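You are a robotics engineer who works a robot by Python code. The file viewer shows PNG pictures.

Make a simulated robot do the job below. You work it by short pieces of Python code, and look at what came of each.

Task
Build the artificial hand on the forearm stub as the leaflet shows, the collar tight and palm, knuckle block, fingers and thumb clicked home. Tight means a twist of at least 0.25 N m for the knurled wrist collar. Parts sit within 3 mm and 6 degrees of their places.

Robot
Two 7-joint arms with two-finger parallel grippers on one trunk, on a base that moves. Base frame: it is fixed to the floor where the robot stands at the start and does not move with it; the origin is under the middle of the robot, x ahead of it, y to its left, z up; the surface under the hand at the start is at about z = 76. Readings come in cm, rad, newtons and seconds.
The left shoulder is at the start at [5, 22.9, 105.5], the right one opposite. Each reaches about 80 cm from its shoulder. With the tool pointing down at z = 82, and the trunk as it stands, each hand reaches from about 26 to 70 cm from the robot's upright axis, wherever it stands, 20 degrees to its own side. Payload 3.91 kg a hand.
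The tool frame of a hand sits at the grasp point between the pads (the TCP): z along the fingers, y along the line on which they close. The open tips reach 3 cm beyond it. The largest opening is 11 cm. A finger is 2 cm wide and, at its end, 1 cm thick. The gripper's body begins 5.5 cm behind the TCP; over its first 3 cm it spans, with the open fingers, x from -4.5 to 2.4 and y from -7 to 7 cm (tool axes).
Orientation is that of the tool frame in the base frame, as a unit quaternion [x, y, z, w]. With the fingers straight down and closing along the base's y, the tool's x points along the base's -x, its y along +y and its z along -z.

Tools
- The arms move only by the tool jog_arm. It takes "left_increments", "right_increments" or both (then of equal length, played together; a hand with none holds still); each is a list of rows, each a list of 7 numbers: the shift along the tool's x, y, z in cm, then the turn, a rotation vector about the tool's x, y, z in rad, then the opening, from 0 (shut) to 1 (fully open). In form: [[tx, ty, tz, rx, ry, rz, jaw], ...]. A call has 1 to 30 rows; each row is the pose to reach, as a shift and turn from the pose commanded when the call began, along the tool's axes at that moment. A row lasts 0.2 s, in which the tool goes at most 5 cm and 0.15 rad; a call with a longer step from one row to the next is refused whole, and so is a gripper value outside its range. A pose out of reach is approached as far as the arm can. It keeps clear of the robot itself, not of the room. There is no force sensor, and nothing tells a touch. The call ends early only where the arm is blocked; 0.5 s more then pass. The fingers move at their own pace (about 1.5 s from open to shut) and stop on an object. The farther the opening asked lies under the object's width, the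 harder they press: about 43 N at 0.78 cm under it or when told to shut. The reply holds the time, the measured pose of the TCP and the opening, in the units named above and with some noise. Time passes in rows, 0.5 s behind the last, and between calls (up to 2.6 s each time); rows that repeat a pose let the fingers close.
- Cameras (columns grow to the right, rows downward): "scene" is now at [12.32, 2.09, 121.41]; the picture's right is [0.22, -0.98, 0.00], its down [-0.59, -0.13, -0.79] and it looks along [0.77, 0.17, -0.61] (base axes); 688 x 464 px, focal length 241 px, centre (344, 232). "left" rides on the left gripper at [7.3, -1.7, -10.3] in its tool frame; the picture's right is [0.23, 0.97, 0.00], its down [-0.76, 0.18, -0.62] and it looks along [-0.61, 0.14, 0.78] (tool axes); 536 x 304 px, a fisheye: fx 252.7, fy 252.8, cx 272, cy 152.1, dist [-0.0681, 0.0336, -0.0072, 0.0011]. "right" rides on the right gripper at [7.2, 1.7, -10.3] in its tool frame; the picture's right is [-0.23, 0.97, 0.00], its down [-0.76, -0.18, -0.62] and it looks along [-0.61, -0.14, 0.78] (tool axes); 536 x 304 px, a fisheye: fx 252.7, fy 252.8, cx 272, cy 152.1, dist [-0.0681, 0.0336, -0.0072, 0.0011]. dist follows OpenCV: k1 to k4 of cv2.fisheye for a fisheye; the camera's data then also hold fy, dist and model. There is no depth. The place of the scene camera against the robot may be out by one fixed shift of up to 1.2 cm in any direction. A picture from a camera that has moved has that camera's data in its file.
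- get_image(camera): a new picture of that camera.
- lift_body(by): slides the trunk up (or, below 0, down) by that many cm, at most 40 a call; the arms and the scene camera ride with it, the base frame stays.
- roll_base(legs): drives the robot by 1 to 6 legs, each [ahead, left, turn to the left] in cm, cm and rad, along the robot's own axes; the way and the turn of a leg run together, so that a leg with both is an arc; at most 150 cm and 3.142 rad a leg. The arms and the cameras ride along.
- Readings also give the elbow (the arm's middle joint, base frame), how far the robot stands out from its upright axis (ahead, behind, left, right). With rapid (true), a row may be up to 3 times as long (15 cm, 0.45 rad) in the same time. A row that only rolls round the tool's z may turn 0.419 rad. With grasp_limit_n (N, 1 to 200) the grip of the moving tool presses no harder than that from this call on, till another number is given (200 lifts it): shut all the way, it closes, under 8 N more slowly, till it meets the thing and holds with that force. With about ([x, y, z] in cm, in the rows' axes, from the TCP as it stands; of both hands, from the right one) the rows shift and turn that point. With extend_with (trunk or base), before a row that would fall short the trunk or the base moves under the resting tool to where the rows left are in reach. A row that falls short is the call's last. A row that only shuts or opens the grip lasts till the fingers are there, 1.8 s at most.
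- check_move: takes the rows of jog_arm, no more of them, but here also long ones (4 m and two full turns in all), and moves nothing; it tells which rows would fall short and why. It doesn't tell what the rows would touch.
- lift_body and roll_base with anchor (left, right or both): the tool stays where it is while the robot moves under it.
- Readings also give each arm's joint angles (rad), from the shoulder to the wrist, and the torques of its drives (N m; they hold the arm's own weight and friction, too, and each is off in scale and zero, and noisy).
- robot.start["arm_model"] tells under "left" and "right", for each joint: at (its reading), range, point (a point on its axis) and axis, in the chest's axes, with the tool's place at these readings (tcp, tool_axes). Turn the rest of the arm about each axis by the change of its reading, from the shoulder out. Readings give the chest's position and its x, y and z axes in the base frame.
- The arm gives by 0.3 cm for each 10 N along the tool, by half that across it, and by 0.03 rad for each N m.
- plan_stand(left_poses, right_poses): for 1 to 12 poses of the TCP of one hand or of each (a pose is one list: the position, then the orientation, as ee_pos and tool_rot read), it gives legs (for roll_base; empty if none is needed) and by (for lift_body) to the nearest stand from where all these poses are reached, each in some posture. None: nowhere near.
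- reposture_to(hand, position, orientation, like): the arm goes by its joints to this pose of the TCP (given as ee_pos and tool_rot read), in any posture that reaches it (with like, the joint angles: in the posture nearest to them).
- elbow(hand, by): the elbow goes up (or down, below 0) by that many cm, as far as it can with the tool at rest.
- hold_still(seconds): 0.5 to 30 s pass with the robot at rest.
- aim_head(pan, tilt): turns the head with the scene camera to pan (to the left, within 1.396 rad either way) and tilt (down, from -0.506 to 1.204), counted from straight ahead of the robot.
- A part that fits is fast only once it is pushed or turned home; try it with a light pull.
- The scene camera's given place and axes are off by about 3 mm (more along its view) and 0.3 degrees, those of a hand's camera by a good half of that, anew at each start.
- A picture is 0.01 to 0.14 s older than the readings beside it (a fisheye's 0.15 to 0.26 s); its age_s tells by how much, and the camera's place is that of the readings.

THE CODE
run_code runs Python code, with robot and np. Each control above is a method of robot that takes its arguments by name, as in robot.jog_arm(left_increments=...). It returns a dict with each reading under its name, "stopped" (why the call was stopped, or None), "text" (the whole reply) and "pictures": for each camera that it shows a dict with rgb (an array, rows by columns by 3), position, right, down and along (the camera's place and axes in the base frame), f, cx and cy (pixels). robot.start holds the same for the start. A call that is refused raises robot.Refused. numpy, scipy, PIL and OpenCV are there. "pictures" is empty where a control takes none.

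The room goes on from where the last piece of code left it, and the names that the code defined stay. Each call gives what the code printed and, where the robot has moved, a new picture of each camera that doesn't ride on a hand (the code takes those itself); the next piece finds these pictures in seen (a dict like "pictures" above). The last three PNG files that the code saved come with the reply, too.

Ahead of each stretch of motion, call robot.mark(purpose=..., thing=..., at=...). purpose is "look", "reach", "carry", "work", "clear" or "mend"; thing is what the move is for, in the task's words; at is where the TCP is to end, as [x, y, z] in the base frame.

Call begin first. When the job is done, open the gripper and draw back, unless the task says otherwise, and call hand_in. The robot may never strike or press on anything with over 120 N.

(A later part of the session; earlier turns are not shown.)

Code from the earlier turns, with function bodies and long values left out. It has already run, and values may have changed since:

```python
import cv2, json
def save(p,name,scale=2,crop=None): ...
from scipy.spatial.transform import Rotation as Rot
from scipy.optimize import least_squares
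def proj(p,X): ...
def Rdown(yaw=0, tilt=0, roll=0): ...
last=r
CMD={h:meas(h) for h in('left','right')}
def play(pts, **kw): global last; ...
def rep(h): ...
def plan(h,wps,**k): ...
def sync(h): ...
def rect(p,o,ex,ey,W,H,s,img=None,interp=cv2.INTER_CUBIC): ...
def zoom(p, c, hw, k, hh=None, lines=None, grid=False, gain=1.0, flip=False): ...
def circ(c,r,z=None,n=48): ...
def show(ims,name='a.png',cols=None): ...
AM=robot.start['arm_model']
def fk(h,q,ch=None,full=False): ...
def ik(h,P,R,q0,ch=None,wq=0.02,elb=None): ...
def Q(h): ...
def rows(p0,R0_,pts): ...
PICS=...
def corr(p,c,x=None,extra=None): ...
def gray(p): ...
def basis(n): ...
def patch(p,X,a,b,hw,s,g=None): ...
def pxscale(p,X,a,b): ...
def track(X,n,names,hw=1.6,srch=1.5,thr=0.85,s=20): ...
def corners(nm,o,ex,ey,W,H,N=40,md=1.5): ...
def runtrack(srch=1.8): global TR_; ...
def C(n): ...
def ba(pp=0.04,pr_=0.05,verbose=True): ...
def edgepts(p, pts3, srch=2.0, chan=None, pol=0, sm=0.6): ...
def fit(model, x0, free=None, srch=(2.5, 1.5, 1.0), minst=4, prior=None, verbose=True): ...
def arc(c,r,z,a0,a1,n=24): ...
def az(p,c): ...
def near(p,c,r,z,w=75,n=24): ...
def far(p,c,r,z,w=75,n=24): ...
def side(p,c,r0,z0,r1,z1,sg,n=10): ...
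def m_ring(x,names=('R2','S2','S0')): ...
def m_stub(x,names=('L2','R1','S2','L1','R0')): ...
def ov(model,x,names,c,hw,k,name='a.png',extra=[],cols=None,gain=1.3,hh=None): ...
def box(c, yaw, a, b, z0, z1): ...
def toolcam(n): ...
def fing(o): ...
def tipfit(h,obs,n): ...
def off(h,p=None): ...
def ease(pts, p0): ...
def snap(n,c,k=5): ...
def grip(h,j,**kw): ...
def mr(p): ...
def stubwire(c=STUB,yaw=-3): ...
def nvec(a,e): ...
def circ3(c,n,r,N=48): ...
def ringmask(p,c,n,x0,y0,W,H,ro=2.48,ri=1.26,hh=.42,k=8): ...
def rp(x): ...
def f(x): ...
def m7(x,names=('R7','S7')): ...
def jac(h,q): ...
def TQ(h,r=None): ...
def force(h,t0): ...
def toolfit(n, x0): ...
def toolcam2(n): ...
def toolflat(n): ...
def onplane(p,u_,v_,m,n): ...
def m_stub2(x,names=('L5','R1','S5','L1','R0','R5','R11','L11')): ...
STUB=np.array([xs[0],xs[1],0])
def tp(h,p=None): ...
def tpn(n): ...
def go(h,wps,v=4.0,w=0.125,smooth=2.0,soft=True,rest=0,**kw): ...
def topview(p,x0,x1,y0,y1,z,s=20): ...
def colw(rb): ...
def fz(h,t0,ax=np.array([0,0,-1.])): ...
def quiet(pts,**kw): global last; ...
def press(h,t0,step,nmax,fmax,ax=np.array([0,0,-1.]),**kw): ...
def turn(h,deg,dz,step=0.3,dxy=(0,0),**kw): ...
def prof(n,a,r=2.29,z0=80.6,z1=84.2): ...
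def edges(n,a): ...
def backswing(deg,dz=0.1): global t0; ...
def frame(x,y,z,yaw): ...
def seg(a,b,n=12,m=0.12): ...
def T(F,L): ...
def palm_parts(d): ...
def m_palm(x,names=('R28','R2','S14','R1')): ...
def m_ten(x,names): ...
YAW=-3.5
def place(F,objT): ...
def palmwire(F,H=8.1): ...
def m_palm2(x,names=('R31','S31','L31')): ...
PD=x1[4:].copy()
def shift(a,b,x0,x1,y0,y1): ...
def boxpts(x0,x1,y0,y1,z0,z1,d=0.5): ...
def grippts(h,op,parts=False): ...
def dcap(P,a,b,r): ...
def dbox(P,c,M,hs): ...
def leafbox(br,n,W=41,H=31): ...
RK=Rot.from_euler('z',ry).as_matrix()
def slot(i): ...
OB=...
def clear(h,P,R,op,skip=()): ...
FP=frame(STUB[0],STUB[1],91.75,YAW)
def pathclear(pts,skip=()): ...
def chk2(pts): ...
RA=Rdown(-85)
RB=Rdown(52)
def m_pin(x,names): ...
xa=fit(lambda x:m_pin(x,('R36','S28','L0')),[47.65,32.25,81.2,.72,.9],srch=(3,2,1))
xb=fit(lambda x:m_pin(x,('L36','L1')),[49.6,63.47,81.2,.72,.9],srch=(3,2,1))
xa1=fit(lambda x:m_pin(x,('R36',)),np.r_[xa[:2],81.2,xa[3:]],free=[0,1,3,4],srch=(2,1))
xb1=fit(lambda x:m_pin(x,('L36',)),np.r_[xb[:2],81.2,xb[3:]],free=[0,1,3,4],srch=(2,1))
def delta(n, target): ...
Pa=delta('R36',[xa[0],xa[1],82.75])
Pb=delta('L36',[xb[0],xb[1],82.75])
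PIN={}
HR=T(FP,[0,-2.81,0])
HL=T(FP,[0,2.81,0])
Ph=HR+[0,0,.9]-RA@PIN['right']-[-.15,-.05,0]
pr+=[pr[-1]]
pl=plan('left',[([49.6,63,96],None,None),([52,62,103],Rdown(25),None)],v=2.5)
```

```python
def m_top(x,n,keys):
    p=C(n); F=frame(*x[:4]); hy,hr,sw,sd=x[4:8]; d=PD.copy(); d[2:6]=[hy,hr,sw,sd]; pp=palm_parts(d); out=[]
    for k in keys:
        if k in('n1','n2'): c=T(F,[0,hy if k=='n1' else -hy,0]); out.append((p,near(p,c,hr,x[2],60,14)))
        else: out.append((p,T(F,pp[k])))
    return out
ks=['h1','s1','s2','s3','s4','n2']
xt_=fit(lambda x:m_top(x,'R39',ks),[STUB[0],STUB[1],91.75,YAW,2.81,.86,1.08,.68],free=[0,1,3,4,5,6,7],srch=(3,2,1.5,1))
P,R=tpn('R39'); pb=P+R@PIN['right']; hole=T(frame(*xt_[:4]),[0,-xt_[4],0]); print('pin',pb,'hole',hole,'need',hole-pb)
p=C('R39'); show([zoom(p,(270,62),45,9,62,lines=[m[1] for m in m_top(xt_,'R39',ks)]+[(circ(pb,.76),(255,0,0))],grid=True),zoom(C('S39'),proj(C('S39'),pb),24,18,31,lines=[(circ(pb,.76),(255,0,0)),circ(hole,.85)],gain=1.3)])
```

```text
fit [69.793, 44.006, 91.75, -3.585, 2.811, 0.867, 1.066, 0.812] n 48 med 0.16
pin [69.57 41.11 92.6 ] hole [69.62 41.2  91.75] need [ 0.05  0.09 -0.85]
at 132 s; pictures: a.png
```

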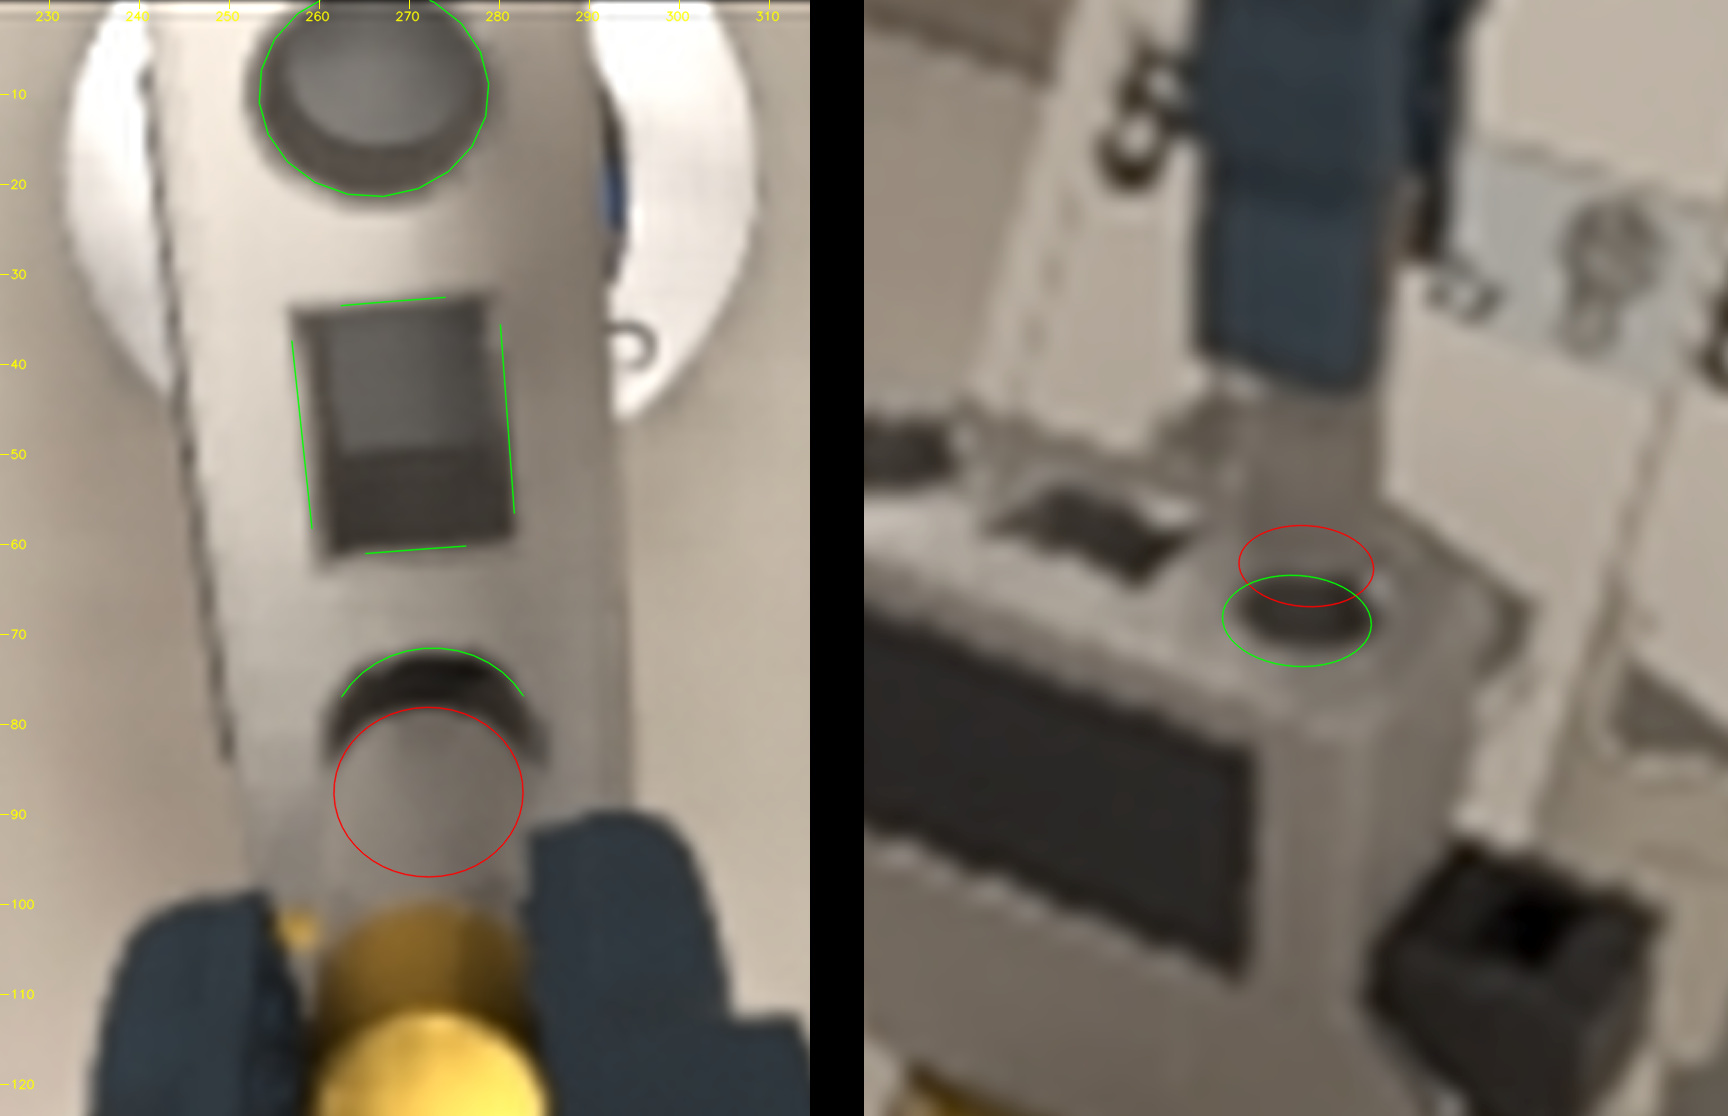

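```python
P0=CMD['right'][0]+[0.05,0.06,-0.4]; ztip=P[2]-3-0.4
go('right',[(P0,None,None)],v=.4,smooth=0,soft=False); t0=TQ('right')
f=press('right',t0,0.5,2,5)
if f<5:
    go('right',[(P0-[0,0,ztip-91.75-0.25],None,None)],v=1,smooth=.8,soft=False); print(fz('right',t0),tp('right')[0])
snap('R40','right'); snap('S40','scene')
show([zoom(C('R40'),(270,85),45,8,55,grid=True),zoom(C('S40'),proj(C('S40'),pb),24,14,31,gain=1.3)])
```

```text
right t 132.8 at [69.75 41.44 98.66] err [-0.14  0.12  0.02] rot err(deg,base) [-0.08  0.08  0.03] open 1.54 q [1.859, -0.087, -1.635, 0.918, -1.288, 1.676, -0.386] elbow [59.35, 13.51, 114.11]
cmd [69.89 41.32 98.14] meas [69.89 41.33 98.15] cam [69.52 41.11 98.02] lag 0.01 F 0.0 [-1.62 -2.25 -0.05  0.39 -0.29  0.01] open 1.54
cmd [69.89 41.32 97.64] meas [69.82 41.4  97.63] cam [69.72 41.19 97.59] lag -0.01 F 0.1 [-1.21 -1.38 -0.1   0.31 -0.2   0.02] open 1.54
right t 135.4 at [69.81 41.26 95.06] err [-0.08 -0.06  0.01] rot err(deg,base) [-0.17  0.15  0.03] open 1.54 q [1.801, -0.07, -1.665, 0.969, -1.319, 1.616, -0.363] elbow [59.87, 13.08, 112.39]
(np.float64(-0.8679172588018654), array([-0.43,  1.74,  0.87,  0.03, -0.06,  0.04])) [69.57 41.12 94.93]
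at 135 s; pictures: scene, a.png
```

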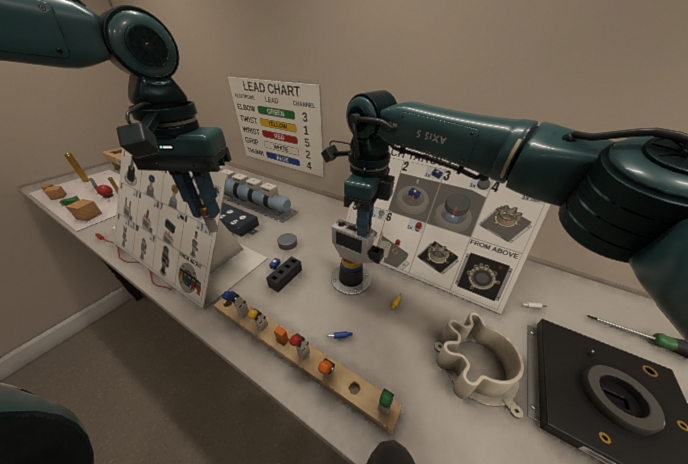

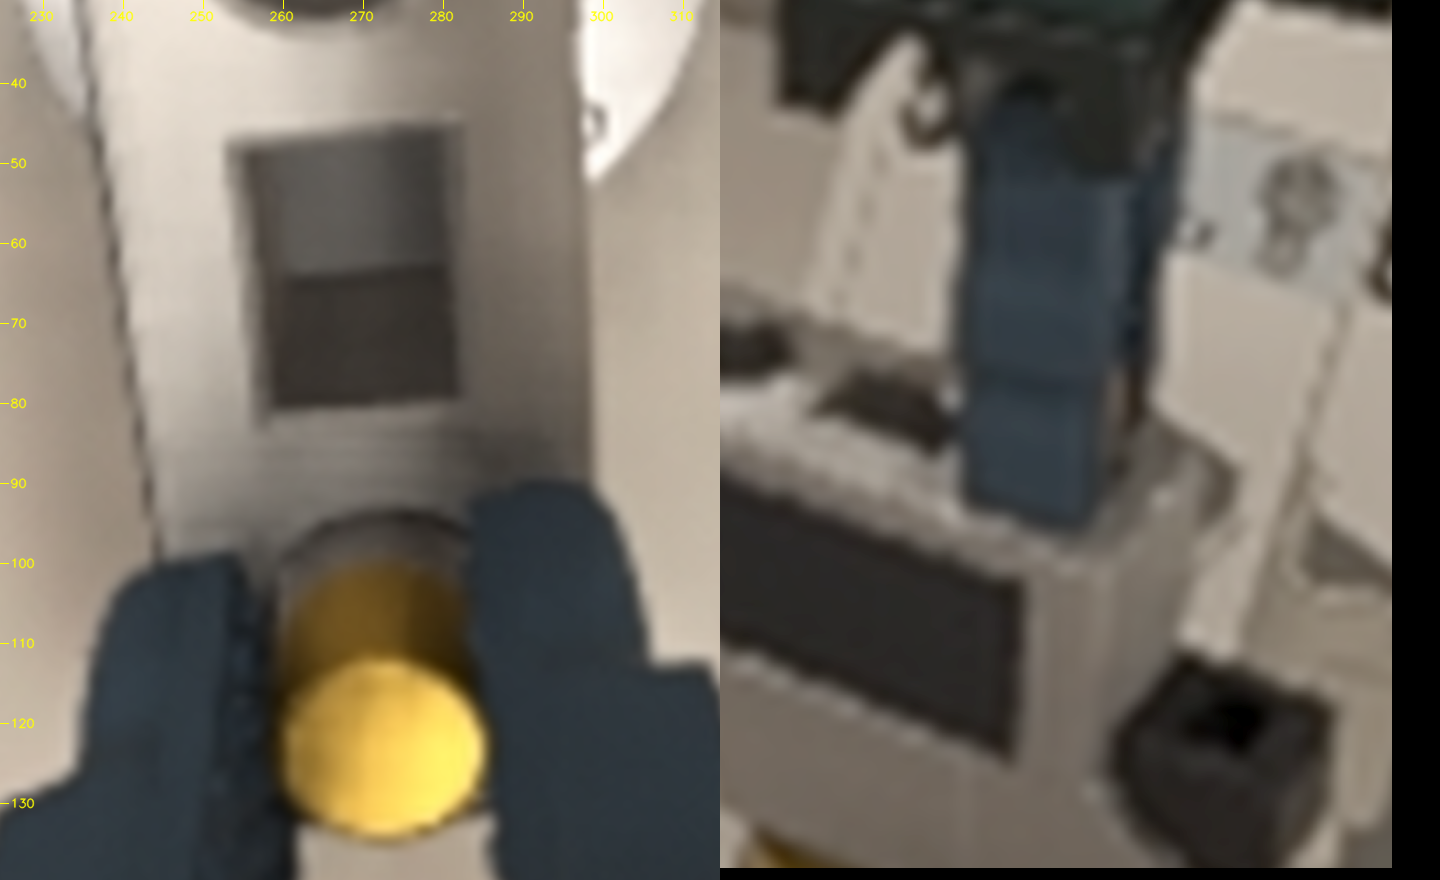

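```python
robot.mark(purpose='clear',thing='pin',at=[60,22,101])
P,R=CMD['right']; quiet({'right':[(P,R,0.25)]})
go('right',[(P+[0,0,3],None,.25)],v=2,smooth=1,soft=False)
snap('R41','right')
RB2=Rdown(10); Ph=HL+[0,0,.9]-RB2@PIN['left']
pr=plan('right',[([67,34,101],None,None),([60,21,101],None,None)],v=3.5)
pl=[(*CMD['left'],0.0)]*2+ease(plan('left',[([56,54,104],None,None),(Ph+[-1,.5,2.5],RB2,None),(Ph,None,None)],v=3),None); pl+=[pl[-1]]
pathclear({'left':pl,'right':pr}); chk2({'left':pl,'right':pr})
robot.mark(purpose='carry',thing='second pin',at=[70.06,46.75,95])
play({'left':pl,'right':pr})
snap('L42','left'); snap('S42','scene')
ks=['s1','s2','s3','s4','n1']
xt2=fit(lambda x:m_top(x,'L42',ks),[STUB[0],STUB[1],91.75,YAW,2.81,.86,1.08,.7],free=[0,1,6,7],srch=(3,2,1.5,1))
P,R=tpn('L42'); pb=P+R@PIN['left']; hole=T(frame(*xt2[:4]),[0,xt2[4],0]); print('pin',pb,'hole',hole,'need',hole-pb)
show([zoom(C('L42'),(250,85),65,7,50,lines=[m[1] for m in m_top(xt2,'L42',ks)]+[(circ(pb,.76),(255,0,0)),(circ(HR,.72,92.95),(0,255,255))],grid=True),zoom(C('S42'),proj(C('S42'),FP[0]),24,14,25,lines=[(circ(pb,.76),(255,0,0)),circ(hole,.85)],gain=1.3)])
```

```text
right t 137.1 at [69.8  41.5  98.03] err [-0.09  0.18 -0.02] rot err(deg,base) [-0.17  0.15  0.03] open 2.74 q [1.847, -0.086, -1.639, 0.923, -1.297, 1.669, -0.382] elbow [59.22, 13.45, 113.7]
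left min (np.float64(4.19), 'palm', 14) 
right min (np.float64(3.42), 'palm', 0) 
hand to hand 9.9 11
16 rows left hand would fall short: row 10, 11, 12, 13, 14, 15, 16 (row 10: joint 1, 2 at its end (1 is at the shoulder); short by 0.7 cm and 0.017 rad; the last pose is in reach with the trunk moved by 20.0 cm; with extend_with the robot looks for a place from which the rows are in reach)
left t 139.7 at [ 64.08  49.82 102.5 ] err [-5.92  3.05  3.56] rot err(deg,base) [-0.09 -0.24  5.74] open 1.52 q [-1.147, 2.559, 1.459, 1.517, 1.916, -1.71, 0.948] elbow [39.78, 66.87, 116.52]
right t 139.7 at [ 60.05  20.82 100.97] err [ 0.05 -0.18 -0.03] rot err(deg,base) [-0.16 -0.01  0.03] open 2.74 q [1.993, 0.637, -1.573, 1.963, -1.159, 1.672, -0.049] elbow [59.51, -8.59, 116.27]
fit [70.103, 43.866, 91.75, -3.5, 2.81, 0.86, 1.068, 0.713] n 40 med 0.1
pin [64.2  49.72 96.05] hole [70.27 46.67 91.75] need [ 6.08 -3.05 -4.3 ]
at 140 s; pictures: scene, a.png
```

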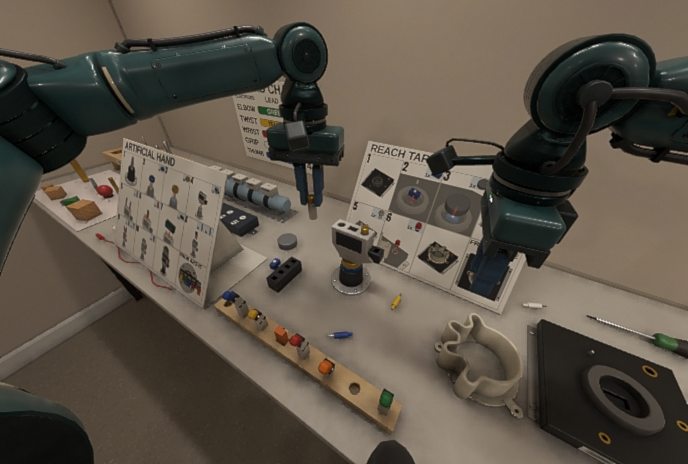

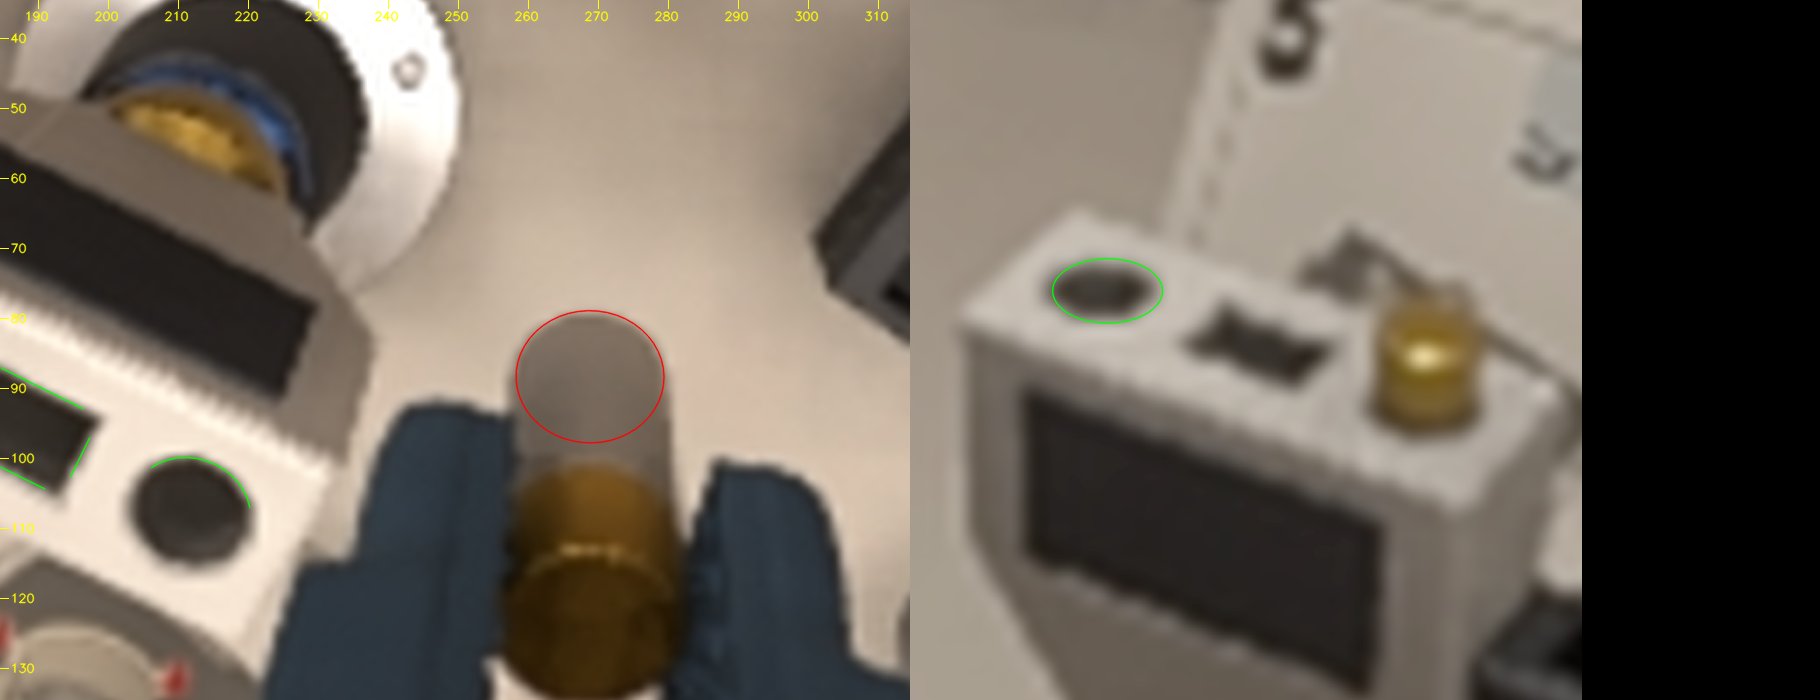

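```python
sync('left'); print(off('left'))
def sideview(n,i,yoff=0.85,W=7,H=10,s=48):
    b=slot(i); ex=RK[:,0]; o=b+RK[:,1]*yoff-ex*4.5+[0,0,9.3]
    im=np.ascontiguousarray(rect(C(n),o,ex,[0,0,-1.],W,H,s)); im=(255*(im/255.)**(1/1.3)).astype(np.uint8)
    for x in range(-4,3): X=int((x+4.5)*s); cv2.line(im,(X,0),(X,10),(255,255,0)); cv2.putText(im,str(x),(X-6,24),0,.4,(255,255,0),1,cv2.LINE_AA)
    for z in range(0,10): Y=int((9.3-z)*s); cv2.line(im,(0,Y),(10,Y),(255,255,0)); cv2.putText(im,str(z),(12,Y+4),0,.4,(255,255,0),1,cv2.LINE_AA)
    cv2.putText(im,n+' '+str(i),(40,im.shape[0]-8),0,.5,(255,0,255),1); return im
show([sideview('R36',0),sideview('L31',0),sideview('L31',3),sideview('R39',3),sideview('S28',6,-.85),sideview('R5',5,-.85),sideview('R0',0,-.85),sideview('R39',2)],cols=4)
```

```text
(array([ 0.03, -0.08, -0.17]), array([ 0.03,  0.06, -0.08]))
at 140 s; pictures: a.png
```

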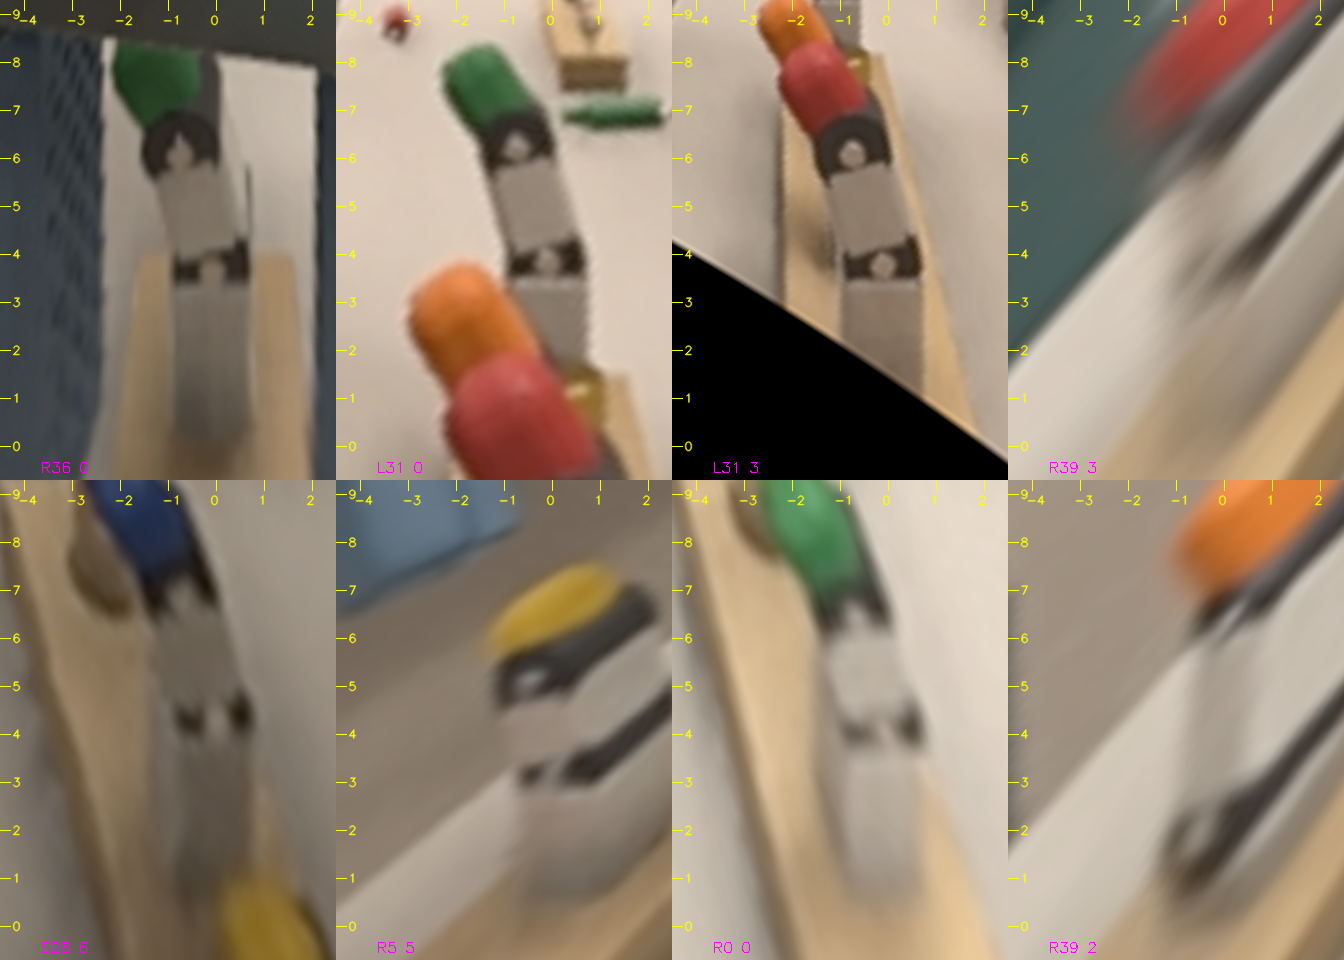

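```python
def Rlean(yaw,lean=15,tilt=0,ref=YAW):
    # tool with closing along the hand's front-back axis, top leaning toward the robot by 'lean'
    ax=Rot.from_euler('z',ref,degrees=True).as_matrix()[:,1]
    return Rot.from_rotvec(-np.radians(lean)*ax).as_matrix()@Rdown(yaw,tilt)
print(Rlean(86.5)[:,2])
def chh(hd,xy=(21.13,22.05),z=105.4): return np.array([*xy,z]),Rot.from_euler('z',hd).as_matrix()
def margin(h,P,R,q0,ch):
    lo,hi=np.array(AM[h]['range']).T
    def f(q):
        p,r=fk(h,q,ch); return np.concatenate([p-P,30*Rot.from_matrix(r@R.T).as_rotvec(),.3*np.maximum(0,.4-np.minimum(q-lo,hi-q))**2*3,.002*(q-q0)])
    s=least_squares(f,np.clip(q0,lo+.05,hi-.05),bounds=(lo,hi)); m=np.minimum(s.x-lo,hi-s.x); return f"{m.min():.2f}(j{m.argmin()+1})"+('!' if np.linalg.norm(s.fun[:6])>.1 else '')
qB=np.array([-.7,2.3,.8,1.8,2,-1.3,1.8]); qR=np.array([1.8,0,-1.7,1.2,-1.3,1.5,2.6])
TL_={'pin':([70,46.75,99],Rdown(10)),'pinlow':([70,46.75,95],Rdown(10)),'key':([48.6,47.9,82.5],Rdown(86.5)),'keyP':([69.9,43.9,100],Rdown(86.5)),'blk':([61.5,58.5,80],Rdown(0)),'blue':([48.3,58.3,83],Rlean(86.5)),'green':([46.5,27,83],Rlean(86.5)),'red':([47.5,42.6,83],Rlean(86.5)),'fP':([69,43,104],Rlean(86.5)),'fPl':([69,41,100],Rlean(86.5)),'thP':([69,36.5,94],Rlean(86.5,15,25))}
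for hd in (0.05,-0.1,-0.25):
    print(hd,'L',{k:margin('left',np.array(P),R,qB,chh(hd)) for k,(P,R) in TL_.items()})
    print(hd,'R',{k:margin('right',np.array(P),R,qR,chh(hd)) for k,(P,R) in TL_.items() if k in('green','red','fP','fPl','thP')})
```

```text
[ 0.26 -0.02 -0.97]
0.05 L {'pin': '0.10(j2)', 'pinlow': '0.09(j2)', 'key': '0.05(j4)', 'keyP': '0.05(j2)', 'blk': '0.29(j1)', 'blue': '0.02(j4)', 'green': '0.00(j7)!', 'red': '0.00(j4)!', 'fP': '0.15(j2)', 'fPl': '0.11(j2)', 'thP': '0.00(j2)!'}
0.05 R {'green': '0.00(j2)!', 'red': '0.00(j2)!', 'fP': '0.00(j2)!', 'fPl': '0.04(j2)', 'thP': '0.26(j3)'}
-0.1 L {'pin': '0.31(j2)', 'pinlow': '0.30(j2)', 'key': '0.00(j4)!', 'keyP': '0.26(j2)', 'blk': '0.39(j1)', 'blue': '0.00(j4)!', 'green': '0.00(j2)!', 'red': '0.00(j4)!', 'fP': '0.36(j2)', 'fPl': '0.31(j2)', 'thP': '0.00(j1)!'}
-0.1 R {'green': '0.00(j2)!', 'red': '0.00(j2)!', 'fP': '0.00(j2)!', 'fPl': '0.00(j2)!', 'thP': '0.21(j2)'}
-0.25 L {'pin': '0.42(j6)', 'pinlow': '0.49(j1)', 'key': '0.00(j4)!', 'keyP': '0.40(j2)', 'blk': '0.39(j1)', 'blue': '0.00(j4)!', 'green': '0.00(j7)!', 'red': '0.00(j4)!', 'fP': '0.48(j2)', 'fPl': '0.44(j7)', 'thP': '0.04(j7)'}
-0.25 R {'green': '0.00(j2)!', 'red': '0.00(j2)!', 'fP': '0.00(j2)!', 'fPl': '0.00(j2)!', 'thP': '0.12(j2)'}
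at 140 s; pictures: none, as the robot has not moved
```

```python
qA=np.array([1.7,.6,-1.3,1.8,1.8,-1.6,1.8])
for hd,xy,z in ((0.262,(21.13,22.05),105.4),(0.262,(21.13,22.05),115),(0.262,(21.13,22.05),95),(0.4,(21.13,22.05),105.4)):
    ch=chh(hd,xy,z)
    print(hd,z,'LA',{k:margin('left',np.array(P),R,qA,ch) for k,(P,R) in TL_.items()})
    print(hd,z,'R',{k:margin('right',np.array(P),R,qR,ch) for k,(P,R) in TL_.items() if k not in('pin','pinlow')})
    print(hd,z,'R-93',{k:margin('right',np.array(P),R@np.diag([-1,-1,1.]),qR*[1,1,1,1,1,1,0],ch) for k,(P,R) in TL_.items() if k not in('pin','pinlow')})
print(last['text'])
```

```text
0.262 105.4 LA {'pin': '0.38(j6)', 'pinlow': '0.39(j6)', 'key': '0.23(j4)', 'keyP': '0.39(j6)', 'blk': '0.55(j6)', 'blue': '0.16(j4)', 'green': '0.00(j7)!', 'red': '0.01(j4)', 'fP': '0.39(j6)', 'fPl': '0.40(j6)', 'thP': '0.34(j7)'}
0.262 105.4 R {'key': '0.00(j2)!', 'keyP': '0.17(j2)', 'blk': '0.00(j2)!', 'blue': '0.00(j2)!', 'green': '0.00(j2)!', 'red': '0.00(j2)!', 'fP': '0.15(j2)', 'fPl': '0.14(j7)', 'thP': '0.08(j3)'}
0.262 105.4 R-93 {'key': '0.11(j2)', 'keyP': '0.18(j2)', 'blk': '0.00(j2)!', 'blue': '0.00(j2)!', 'green': '0.20(j4)', 'red': '0.18(j2)', 'fP': '0.27(j2)', 'fPl': '0.37(j2)', 'thP': '0.79(j4)'}
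0.262 115 LA {'pin': '0.39(j6)', 'pinlow': '0.45(j6)', 'key': '0.33(j4)', 'keyP': '0.39(j6)', 'blk': '0.76(j6)', 'blue': '0.27(j4)', 'green': '0.08(j6)', 'red': '0.14(j4)', 'fP': '0.47(j6)', 'fPl': '0.52(j6)', 'thP': '0.29(j7)'}
0.262 115 R {'key': '0.00(j2)!', 'keyP': '0.17(j2)', 'blk': '0.00(j2)!', 'blue': '0.00(j7)!', 'green': '0.00(j5)!', 'red': '0.00(j2)!', 'fP': '0.08(j7)', 'fPl': '0.05(j7)', 'thP': '0.00(j3)!'}
0.262 115 R-93 {'key': '0.11(j2)', 'keyP': '0.24(j2)', 'blk': '0.00(j2)!', 'blue': '0.00(j2)!', 'green': '0.30(j4)', 'red': '0.20(j2)', 'fP': '0.31(j2)', 'fPl': '0.38(j2)', 'thP': '0.78(j4)'}
0.262 95 LA {'pin': '0.37(j6)', 'pinlow': '0.38(j6)', 'key': '0.24(j4)', 'keyP': '0.36(j6)', 'blk': '0.39(j6)', 'blue': '0.18(j4)', 'green': '0.10(j1)', 'red': '0.03(j4)', 'fP': '0.38(j6)', 'fPl': '0.39(j6)', 'thP': '0.39(j6)'}
0.262 95 R {'key': '0.00(j2)!', 'keyP': '0.00(j2)!', 'blk': '0.00(j2)!', 'blue': '0.00(j2)!', 'green': '0.00(j7)!', 'red': '0.00(j2)!', 'fP': '0.10(j2)', 'fPl': '0.20(j2)', 'thP': '0.23(j3)'}
0.262 95 R-93 {'key': '0.11(j2)', 'keyP': '0.00(j2)!', 'blk': '0.00(j2)!', 'blue': '0.00(j2)!', 'green': '0.21(j4)', 'red': '0.19(j2)', 'fP': '0.11(j2)', 'fPl': '0.28(j2)', 'thP': '0.73(j6)'}
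0.4 105.4 LA {'pin': '0.38(j6)', 'pinlow': '0.39(j6)', 'key': '0.35(j4)', 'keyP': '0.38(j6)', 'blk': '0.55(j6)', 'blue': '0.27(j4)', 'green': '0.00(j6)!', 'red': '0.13(j4)', 'fP': '0.39(j6)', 'fPl': '0.43(j6)', 'thP': '0.32(j2)'}
0.4 105.4 R {'key': '0.00(j2)!', 'keyP': '0.22(j7)', 'blk': '0.00(j4)!', 'blue': '0.00(j2)!', 'green': '0.00(j2)!', 'red': '0.00(j2)!', 'fP': '0.13(j7)', 'fPl': '0.09(j7)', 'thP': '0.00(j3)!'}
0.4 105.4 R-93 {'key': '0.27(j2)', 'keyP': '0.39(j6)', 'blk': '0.00(j2)!', 'blue': '0.00(j2)!', 'green': '0.11(j4)', 'red': '0.31(j2)', 'fP': '0.39(j6)', 'fPl': '0.43(j6)', 'thP': '0.65(j4)'}
clock: 139.7
left_ee_pos: [64.08, 49.82, 102.5]
left_tool_rot: [-0.137, 0.991, -0.001, 0.002]
left_opening: 1.52
left_joint angles: [-1.147, 2.559, 1.459, 1.517, 1.916, -1.71, 0.948]
left_joint torques: [14.21, 1.23, 6.61, -1.93, -0.08, 0.12, 0.06]
left_elbow: [39.78, 66.87, 116.52]
left hand out of reach, approached as far as the arm can: row 10 (row 10: joint 1, 2 at its end (1 is at the shoulder); short by 0.7 cm and 0.017 rad)
right_ee_pos: [60.05, 20.82, 100.97]
right_tool_rot: [0.675, 0.737, -0.001, 0.001]
right_opening: 2.74
right_joint angles: [1.993, 0.637, -1.573, 1.963, -1.159, 1.672, -0.049]
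right_joint torques: [16.62, -0.37, 8.0, -1.5, 0.13, -0.01, -0.06]
right_elbow: [59.51, -8.59, 116.27]
left joints allow a turn about the tool's z of: [3.84, -1.92]
right joints allow a turn about the tool's z of: [3.665, -2.967]
trunk travel left (down, up): [-27.5, 22.8]
robot x, y, heading: [21.1, 22.12, 0.261]
stands out: [53.4, 29.5, 44.8, 45.4]
chest position: [21.17, 22.08, 105.5]
chest axes: [[0.9653, 0.261, 0.0003], [-0.261, 0.9653, 0.0001], [-0.0002, -0.0002, 1.0]]
head pan, tilt: [0.218, 0.654]
at 140 s; pictures: none, as the robot has not moved
```

```python
def simjoint(h,q0,q1,op,N=21):
    out=[]
    for t in np.linspace(0,1,N):
        P,R,pts=fk(h,q0+(q1-q0)*t,full=True); arm=np.array([pts[3]+(pts[5]-pts[3])*s for s in np.linspace(0,1,8)])
        out.append((round(t,2),P.round(0).tolist(),round(np.degrees(np.arccos(-R[2,2]))),clear(h,P,R,op),pts[3].round(0).tolist(),round(min(f(arm).min() for f in OB.values())-6,1)))
    return out
for (P0_,P1_) in (([64.08,49.82,102.5],[70,46.75,100]),([52,54,112],[64,49,110]),([45,58,113],[45,58,113])):
    q0,e0=ik('left',np.array(P0_),Rdown(15),Q('left')); q1,e1=ik('left',np.array(P1_),Rdown(10),[1.9,.8,-1.5,1.6,1.9,-1.7,.8]); print(P0_,q0,q1,round(e0,2),round(e1,2))
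    for o in simjoint('left',q0,q1,1.5,11): print('   ',*o)
```

```text
[64.08, 49.82, 102.5] [-1.13  2.55  1.44  1.53  1.93 -1.7   0.93] [ 1.86  0.38 -1.6   1.25  1.8  -1.73  0.79] 0.36 0.0
code83:6: RuntimeWarning: invalid value encountered in arccos
  out.append((round(t,2),P.round(0).tolist(),round(np.degrees(np.arccos(-R[2,2]))),clear(h,P,R,op),pts[3].round(0).tolist(),round(min(f(arm).min() for f in OB.values())-6,1)))
Traceback (most recent call last):
  File "code83", line 10, in <module>
    for o in simjoint('left',q0,q1,1.5,11): print('   ',*o)
             ~~~~~~~~^^^^^^^^^^^^^^^^^^^^^
  File "code83", line 6, in simjoint
    out.append((round(t,2),P.round(0).tolist(),round(np.degrees(np.arccos(-R[2,2]))),clear(h,P,R,op),pts[3].round(0).tolist(),round(min(f(arm).min() for f in OB.values())-6,1)))
                                               ~~~~~^^^^^^^^^^^^^^^^^^^^^^^^^^^^^^^^
ValueError: cannot convert float NaN to integer
at 140 s; pictures: none, as the robot has not moved
```

```python
def simjoint(h,q0,q1,op,N=21):
    out=[]
    for t in np.linspace(0,1,N):
        P,R,pts=fk(h,q0+(q1-q0)*t,full=True); arm=np.array([pts[3]+(pts[5]-pts[3])*s for s in np.linspace(0,1,8)]); c=clear(h,P,R,op)
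        out.append((round(t,2),P.round(0).tolist(),round(np.degrees(np.arccos(np.clip(-R[2,2],-1,1)))),float(c[0]),c[1],pts[3].round(0).tolist(),round(min(f(arm).min() for f in OB.values())-6,1)))
    return out
for (P0_,P1_) in (([64.08,49.82,102.5],[70,46.75,101]),([52,54,112],[64,49,110])):
    q0,e0=ik('left',np.array(P0_),Rdown(15),Q('left')); q1,e1=ik('left',np.array(P1_),Rdown(10),[1.9,.8,-1.5,1.6,1.9,-1.7,.8]); print(P0_,q0,q1,round(e0,2),round(e1,2))
    for o in simjoint('left',q0,q1,1.5,11): print('   ',*o)
```

```text
[64.08, 49.82, 102.5] [-1.13  2.55  1.44  1.53  1.93 -1.7   0.93] [ 1.88  0.38 -1.6   1.23  1.81 -1.74  0.79] 0.36 0.0
    0.0 [64.0, 50.0, 102.0] 0 8.33 palm [39.0, 67.0, 117.0] 15.0
    0.1 [61.0, 64.0, 107.0] 8 2.16 leaf1 [31.0, 71.0, 120.0] 17.3
    0.2 [54.0, 76.0, 109.0] 9 7.01 leaf1 [23.0, 73.0, 120.0] 20.9
    0.3 [47.0, 83.0, 107.0] 10 12.13 leaf1 [16.0, 75.0, 116.0] 23.4
    0.4 [44.0, 86.0, 101.0] 17 12.01 leaf1 [14.0, 76.0, 109.0] 22.8
    0.5 [45.0, 84.0, 94.0] 27 6.81 leaf1 [15.0, 76.0, 103.0] 17.7
    0.6 [52.0, 78.0, 89.0] 35 -0.24 leaf1 [20.0, 76.0, 98.0] 8.9
    0.7 [59.0, 69.0, 89.0] 37 -0.25 leaf1 [28.0, 74.0, 97.0] 0.0
    0.8 [65.0, 60.0, 92.0] 33 -0.22 leaf1 [36.0, 72.0, 100.0] -2.3
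    0.9 [68.0, 52.0, 96.0] 20 2.26 palm [42.0, 68.0, 106.0] 4.1
    1.0 [70.0, 47.0, 101.0] 0 6.25 palm [45.0, 62.0, 114.0] 13.0
[52, 54, 112] [-0.91  2.28  1.56  1.77  2.12 -1.95  1.01] [ 2.04  0.5  -1.52  1.36  1.93 -1.91  0.84] 0.0 0.0
    0.0 [52.0, 54.0, 112.0] 0 16.19 leaf1 [31.0, 71.0, 119.0] 24.1
    0.1 [49.0, 63.0, 114.0] 4 14.69 leaf1 [23.0, 73.0, 119.0] 26.9
    0.2 [45.0, 70.0, 114.0] 9 16.29 leaf1 [17.0, 74.0, 117.0] 28.9
    0.3 [42.0, 75.0, 111.0] 17 17.58 leaf1 [14.0, 75.0, 112.0] 29.3
    0.4 [42.0, 77.0, 106.0] 26 15.65 leaf1 [14.0, 76.0, 107.0] 24.6
    0.5 [45.0, 75.0, 103.0] 35 11.1 leaf1 [17.0, 76.0, 102.0] 19.9
    0.6 [51.0, 71.0, 101.0] 40 5.69 leaf1 [22.0, 76.0, 100.0] 14.1
    0.7 [56.0, 65.0, 101.0] 39 2.65 leaf1 [29.0, 75.0, 100.0] 9.0
    0.8 [60.0, 59.0, 103.0] 32 0.39 leaf1 [35.0, 73.0, 104.0] 8.8
    0.9 [63.0, 53.0, 106.0] 18 8.85 leaf1 [39.0, 69.0, 111.0] 12.1
    1.0 [64.0, 49.0, 110.0] 0 15.55 palm [41.0, 65.0, 118.0] 18.3
at 140 s; pictures: none, as the robot has not moved
```

```python
cands=[]
for P0_ in ([45,58,112],[42,64,110],[40,68,110],[46,62,114],[50,58,115]):
  for tl0 in (0,20):
    q0,e0=ik('left',np.array(P0_),Rdown(15,tl0),[-.4,2.2,.7,1.9,2.1,-1.6,.6])
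    for P1_ in ([45,60,112],[50,56,112],[56,53,112],[42,64,110]):
      for q1a in (1.0,1.6,2.2):
        q1,e1=ik('left',np.array(P1_),Rdown(12,tl0),[q1a,.9,-1.0,1.8,1.9,-1.7,.6],wq=.05)
        if e0>.05 or e1>.05 or q1[1]>1.4: continue
        S_=simjoint('left',q0,q1,1.5,9); Ps=np.array([s[1] for s in S_])
        cands.append((min(P0_[2],P1_[2])-Ps[:,2].min(),round(dcap(Ps,P0_,P1_,0).max(),1),min(s[3] for s in S_),max(s[2] for s in S_),P0_,P1_,tl0,q0.round(2).tolist(),q1.round(2).tolist()))
cands=[c for c in cands if c[0]<=4 and c[1]<17 and c[2]>8]; cands.sort(key=lambda c:np.linalg.norm(np.array(c[4])-[64,50,102])+np.linalg.norm(np.array(c[5])-c[4])+np.linalg.norm(np.array(c[5])-[70,47,99])+c[1])
for c in cands[:8]: print(c)
```

```text
(np.float64(4.0), np.float64(7.9), 13.98, 26, [45, 58, 112], [50, 56, 112], 20, [-0.07, 2.02, 0.83, 2.15, 2.11, -1.63, 0.87], [1.94, 1.03, -1.09, 2.05, 1.83, -1.99, 1.03])
(np.float64(4.0), np.float64(7.9), 13.98, 26, [45, 58, 112], [50, 56, 112], 20, [-0.07, 2.02, 0.83, 2.15, 2.11, -1.63, 0.87], [1.94, 1.03, -1.09, 2.05, 1.83, -1.99, 1.03])
(np.float64(3.0), np.float64(7.9), 14.02, 27, [45, 58, 112], [50, 56, 112], 20, [-0.07, 2.02, 0.83, 2.15, 2.11, -1.63, 0.87], [2.07, 1.05, -1.25, 2.05, 1.87, -1.92, 1.01])
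(np.float64(3.0), np.float64(6.7), 16.89, 24, [45, 58, 112], [45, 60, 112], 20, [-0.07, 2.02, 0.83, 2.15, 2.11, -1.63, 0.87], [2.06, 1.25, -1.16, 2.12, 1.93, -1.99, 0.91])
(np.float64(3.0), np.float64(6.7), 16.89, 24, [45, 58, 112], [45, 60, 112], 20, [-0.07, 2.02, 0.83, 2.15, 2.11, -1.63, 0.87], [2.06, 1.25, -1.16, 2.12, 1.93, -1.99, 0.91])
(np.float64(3.0), np.float64(6.7), 16.88, 24, [45, 58, 112], [45, 60, 112], 20, [-0.07, 2.02, 0.83, 2.15, 2.11, -1.63, 0.87], [2.08, 1.25, -1.18, 2.12, 1.93, -1.98, 0.91])
(np.float64(4.0), np.float64(14.0), 9.45, 31, [50, 58, 115], [56, 53, 112], 20, [-0.18, 2.2, 0.84, 1.94, 2.14, -1.56, 0.78], [2.04, 0.86, -1.31, 1.9, 1.78, -1.86, 1.02])
(np.float64(4.0), np.float64(8.6), 10.97, 30, [45, 58, 112], [56, 53, 112], 20, [-0.07, 2.02, 0.83, 2.15, 2.11, -1.63, 0.87], [2.04, 0.86, -1.31, 1.9, 1.78, -1.86, 1.02])
at 140 s; pictures: none, as the robot has not moved
```

```python
def ok2(pts):
    N=max(len(v) for v in pts.values()); pts={h:v+[v[-1]]*(N-len(v)) for h,v in pts.items()}; idx=np.unique(np.round(np.linspace(0,N-1,min(N,30))).astype(int))
    t=robot.check_move(**{h+'_increments':rows(*CMD[h],[v[i] for i in idx]) for h,v in pts.items()})['text']; print(N,'rows',t); assert 'every row' in t
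robot.mark(purpose='mend',thing='second pin',at=[52,55,113])
pl=plan('left',[([57,53,108],Rdown(15,8),None),([45,58,113],Rdown(15,22),None)],v=4)
ok2({'left':pl}); play({'left':pl})
q1,e1=ik('left',np.array([52,55,113]),Rdown(12,22),[2.07,1.0,-1.25,2.0,1.85,-1.9,1.0],wq=.05); print(q1,e1)
S_=simjoint('left',Q('left'),q1,1.5,9)
for o in S_: print(*o)
```

```text
9 rows every row is in reach
left t 141.8 at [ 45.27  58.01 112.9 ] err [ 0.27  0.01 -0.1 ] rot err(deg,base) [-0.3   0.47 -0.54] open 1.52 q [-0.534, 1.936, 1.396, 2.135, 2.014, -1.815, 0.955] elbow [19.26, 74.77, 116.67]
[ 2.08  0.98 -1.26  2.    1.83 -1.9   1.02] 3.855568941552788e-06
0.0 [45.0, 58.0, 113.0] 21 18.39 leaf1 [19.0, 75.0, 116.0] 31.4
0.12 [43.0, 63.0, 113.0] 23 18.65 leaf1 [15.0, 75.0, 114.0] 32.1
0.25 [42.0, 66.0, 112.0] 24 18.41 leaf1 [13.0, 75.0, 111.0] 28.8
0.38 [42.0, 67.0, 110.0] 26 17.36 leaf1 [13.0, 76.0, 107.0] 25.1
0.5 [44.0, 66.0, 109.0] 28 15.52 leaf1 [16.0, 76.0, 104.0] 22.4
0.62 [46.0, 64.0, 109.0] 28 13.72 leaf1 [20.0, 77.0, 104.0] 21.7
0.75 [49.0, 61.0, 110.0] 26 12.92 leaf1 [24.0, 76.0, 105.0] 23.3
0.88 [51.0, 57.0, 111.0] 23 13.81 leaf1 [27.0, 75.0, 109.0] 24.4
1.0 [52.0, 55.0, 113.0] 22 15.34 leaf1 [29.0, 74.0, 115.0] 26.0
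at 142 s; pictures: scene
```

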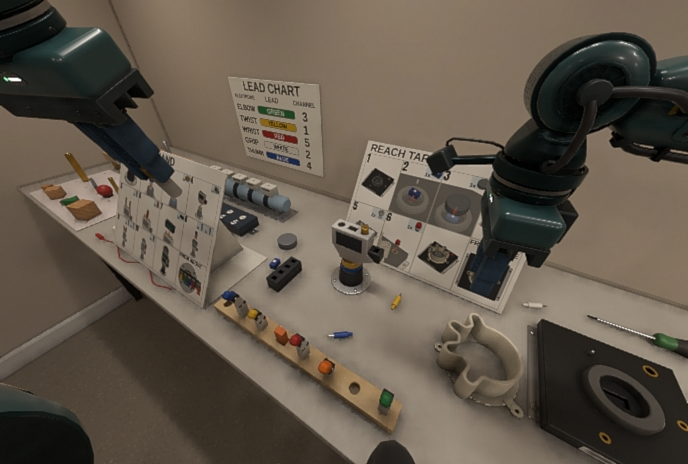

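```python
Pq=np.array([52,55,113.]); Rq=Rdown(12,22)
last=robot.reposture_to(hand='left',position=Pq.tolist(),orientation=Rot.from_matrix(Rq).as_quat().tolist(),like=q1.tolist())
CMD['left']=(Pq,Rq); print(last['stopped']); rep('left')
assert last['left_opening']>1.3 and Q('left')[1]<1.5
robot.mark(purpose='carry',thing='second pin',at=[70.06,46.75,95])
pl=ease(plan('left',[(Ph+[-2,1,4],Rdown(10,3),None),(Ph,RB2,None)],v=3.5),None); pl+=[pl[-1]]
pathclear({'left':pl}); ok2({'left':pl}); play({'left':pl})
snap('L43','left'); snap('S43','scene')
ks=['s1','s2','s3','s4','n1']
xt2=fit(lambda x:m_top(x,'L43',ks),[STUB[0],STUB[1],91.75,YAW,2.81,.86,1.08,.7],free=[0,1,6,7],srch=(3,2,1.5,1))
P,R=tpn('L43'); pb=P+R@PIN['left']; hole=T(frame(*xt2[:4]),[0,xt2[4],0]); print('pin',pb,'hole',hole,'need',hole-pb)
show([zoom(C('L43'),(245,85),65,7,50,lines=[m[1] for m in m_top(xt2,'L43',ks)]+[(circ(pb,.76),(255,0,0)),(circ(HR,.72,92.95),(0,255,255))],grid=True),zoom(C('S43'),proj(C('S43'),FP[0]),24,14,25,lines=[(circ(pb,.76),(255,0,0)),circ(hole,.85)],gain=1.3)])
```

```text
Traceback (most recent call last):
  File "code87", line 3, in <module>
    last=robot.reposture_to(hand='left',position=Pq.tolist(),orientation=Rot.from_matrix(Rq).as_quat().tolist(),like=q1.tolist())
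Refused: it found no way there; nothing moved
at 142 s; pictures: scene
```

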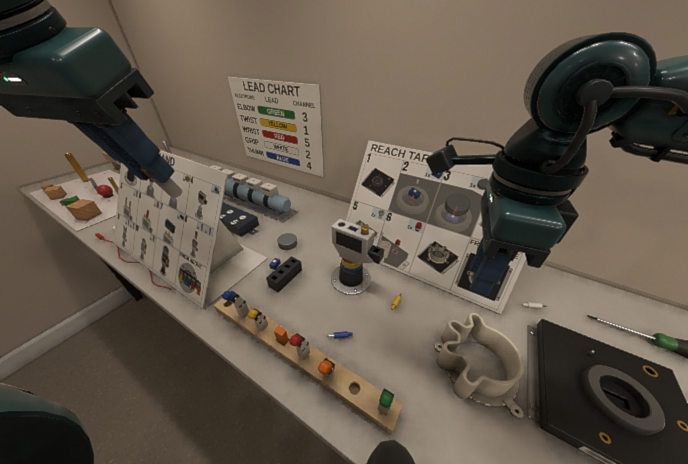

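```python
done=False
for Pq,tl_ in (([52,55,110],22),([48,57,110],22),([46,60,111],25),([44,62,112],28),([50,55,108],18),([56,52,109],15),([44,62,109],25)):
    Pq=np.array(Pq,float); Rq=Rdown(12,tl_)
    q1,e1=ik('left',Pq,Rq,[2.1,1.1,-1.35,2.0,1.85,-1.8,1.0],wq=.05); S_=simjoint('left',Q('left'),q1,1.5,9)
    print(Pq,q1,round(e1,2),'min z',min(s[1][2] for s in S_),'clear',min(s[3] for s in S_))
    if e1>.05 or min(s[3] for s in S_)<7: continue
    try:
        last=robot.reposture_to(hand='left',position=Pq.tolist(),orientation=Rot.from_matrix(Rq).as_quat().tolist(),like=q1.tolist())
        CMD['left']=(Pq,Rq); print(last['stopped']); rep('left'); done=True; break
    except robot.Refused as e: print('  ',e)
```

```text
[ 52.  55. 110.] [ 2.1   1.04 -1.37  2.08  1.81 -1.8   1.03] 0.0 min z 107.0 clear 12.49
   it found no way there; nothing moved
[ 48.  57. 110.] [ 2.13  1.17 -1.33  2.17  1.87 -1.84  1.  ] 0.0 min z 108.0 clear 14.75
   it found no way there; nothing moved
[ 46.  60. 111.] [ 2.15  1.29 -1.29  2.18  1.87 -1.87  0.89] 0.0 min z 109.0 clear 15.77
   it found no way there; nothing moved
[ 44.  62. 112.] [ 2.19  1.39 -1.26  2.19  1.87 -1.89  0.81] 0.0 min z 110.0 clear 17.5
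   it found no way there; nothing moved
[ 50.  55. 108.] [ 2.08  1.08 -1.38  2.14  1.86 -1.81  1.05] 0.0 min z 107.0 clear 13.43
   it found no way there; nothing moved
[ 56.  52. 109.] [ 2.06  0.85 -1.42  1.91  1.83 -1.81  1.05] 0.0 min z 106.0 clear 10.59
   it found no way there; nothing moved
[ 44.  62. 109.] [ 2.14  1.42 -1.3   2.24  1.86 -1.85  0.81] 0.0 min z 108.0 clear 16.21
   it found no way there; nothing moved
at 142 s; pictures: scene
```

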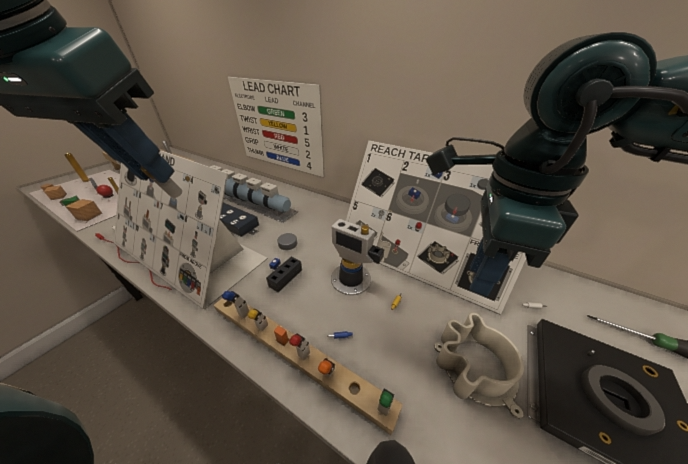

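```python
def test(h,wps,**k):
    pts=plan(h,wps,**k); N=len(pts); idx=np.unique(np.round(np.linspace(0,N-1,min(N,30))).astype(int))
    return N,robot.check_move(**{h+'_increments':rows(*CMD[h],[pts[i] for i in idx])})['text'][:200]
end=[(Ph+[-2,1,4],Rdown(10,3),None),(Ph,RB2,None)]
for via in ([],[([46,66,110],Rdown(15,35),None)],[([46,72,110],Rdown(15,40),None)],[([48,60,108],Rdown(15,50),None)],[([56,55,112],Rdown(15,50),None)],[([44,72,104],Rdown(15,45),None),([56,58,108],Rdown(15,45),None)],[([46,80,104],Rdown(15,45),None),([56,62,110],Rdown(15,45),None)],[([44,70,104],Rdown(0,60),None),([58,58,108],Rdown(0,60),None)],[([56,72,114],Rdown(15,30),None)],[([66,66,114],Rdown(15,30),None)]):
    print([v[0] for v in via],test('left',via+end))
```

```text
[] (11, 'left hand would fall short: row 8, 9, 10, 11 (row 8: joint 1, 2 at its end (1 is at the shoulder); short by 2.0 cm and 0.035 rad; another posture of the arm reaches the last pose; with extend_with the')
[[46, 66, 110]] (14, 'left hand would fall short: row 11, 12, 13, 14 (row 11: joint 1, 2 at its end (1 is at the shoulder); short by 1.6 cm and 0.035 rad; another posture of the arm reaches the last pose; with extend_with ')
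[[46, 72, 110]] (16, 'left hand would fall short: row 13, 14, 15, 16 (row 13: joint 1, 2 at its end (1 is at the shoulder); short by 1.2 cm and 0.017 rad; another posture of the arm reaches the last pose; with extend_with ')
[[48, 60, 108]] (15, 'left hand would fall short: row 12, 13, 14, 15 (row 12: joint 1, 2 at its end (1 is at the shoulder); short by 1.2 cm and 0.035 rad; another posture of the arm reaches the last pose; with extend_with ')
[[56, 55, 112]] (15, 'left hand would fall short: row 12, 13, 14, 15 (row 12: joint 1, 2 at its end (1 is at the shoulder); short by 1.8 cm and 0.087 rad; another posture of the arm reaches the last pose; with extend_with ')
[[44, 72, 104], [56, 58, 108]] (19, 'left hand would fall short: row 16, 17, 18, 19 (row 16: joint 1, 2 at its end (1 is at the shoulder); short by 1.1 cm and 0.035 rad; another posture of the arm reaches the last pose; with extend_with ')
[[46, 80, 104], [56, 62, 110]] (21, 'left hand would fall short: row 18, 19, 20, 21 (row 18: joint 1, 2 at its end (1 is at the shoulder); short by 0.9 cm and 0.035 rad; another posture of the arm reaches the last pose; with extend_with ')
[[44, 70, 104], [58, 58, 108]] (23, 'every row is in reach')
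[[56, 72, 114]] (16, 'left hand would fall short: row 13, 14, 15, 16 (row 13: joint 1, 2 at its end (1 is at the shoulder); short by 1.9 cm and 0.035 rad; another posture of the arm reaches the last pose; with extend_with ')
[[66, 66, 114]] (15, 'left hand would fall short: row 12, 13, 14, 15 (row 12: joint 1, 2 at its end (1 is at the shoulder); short by 3.0 cm and 0.07 rad; another posture of the arm reaches the last pose; with extend_with t')
at 142 s; pictures: scene
```

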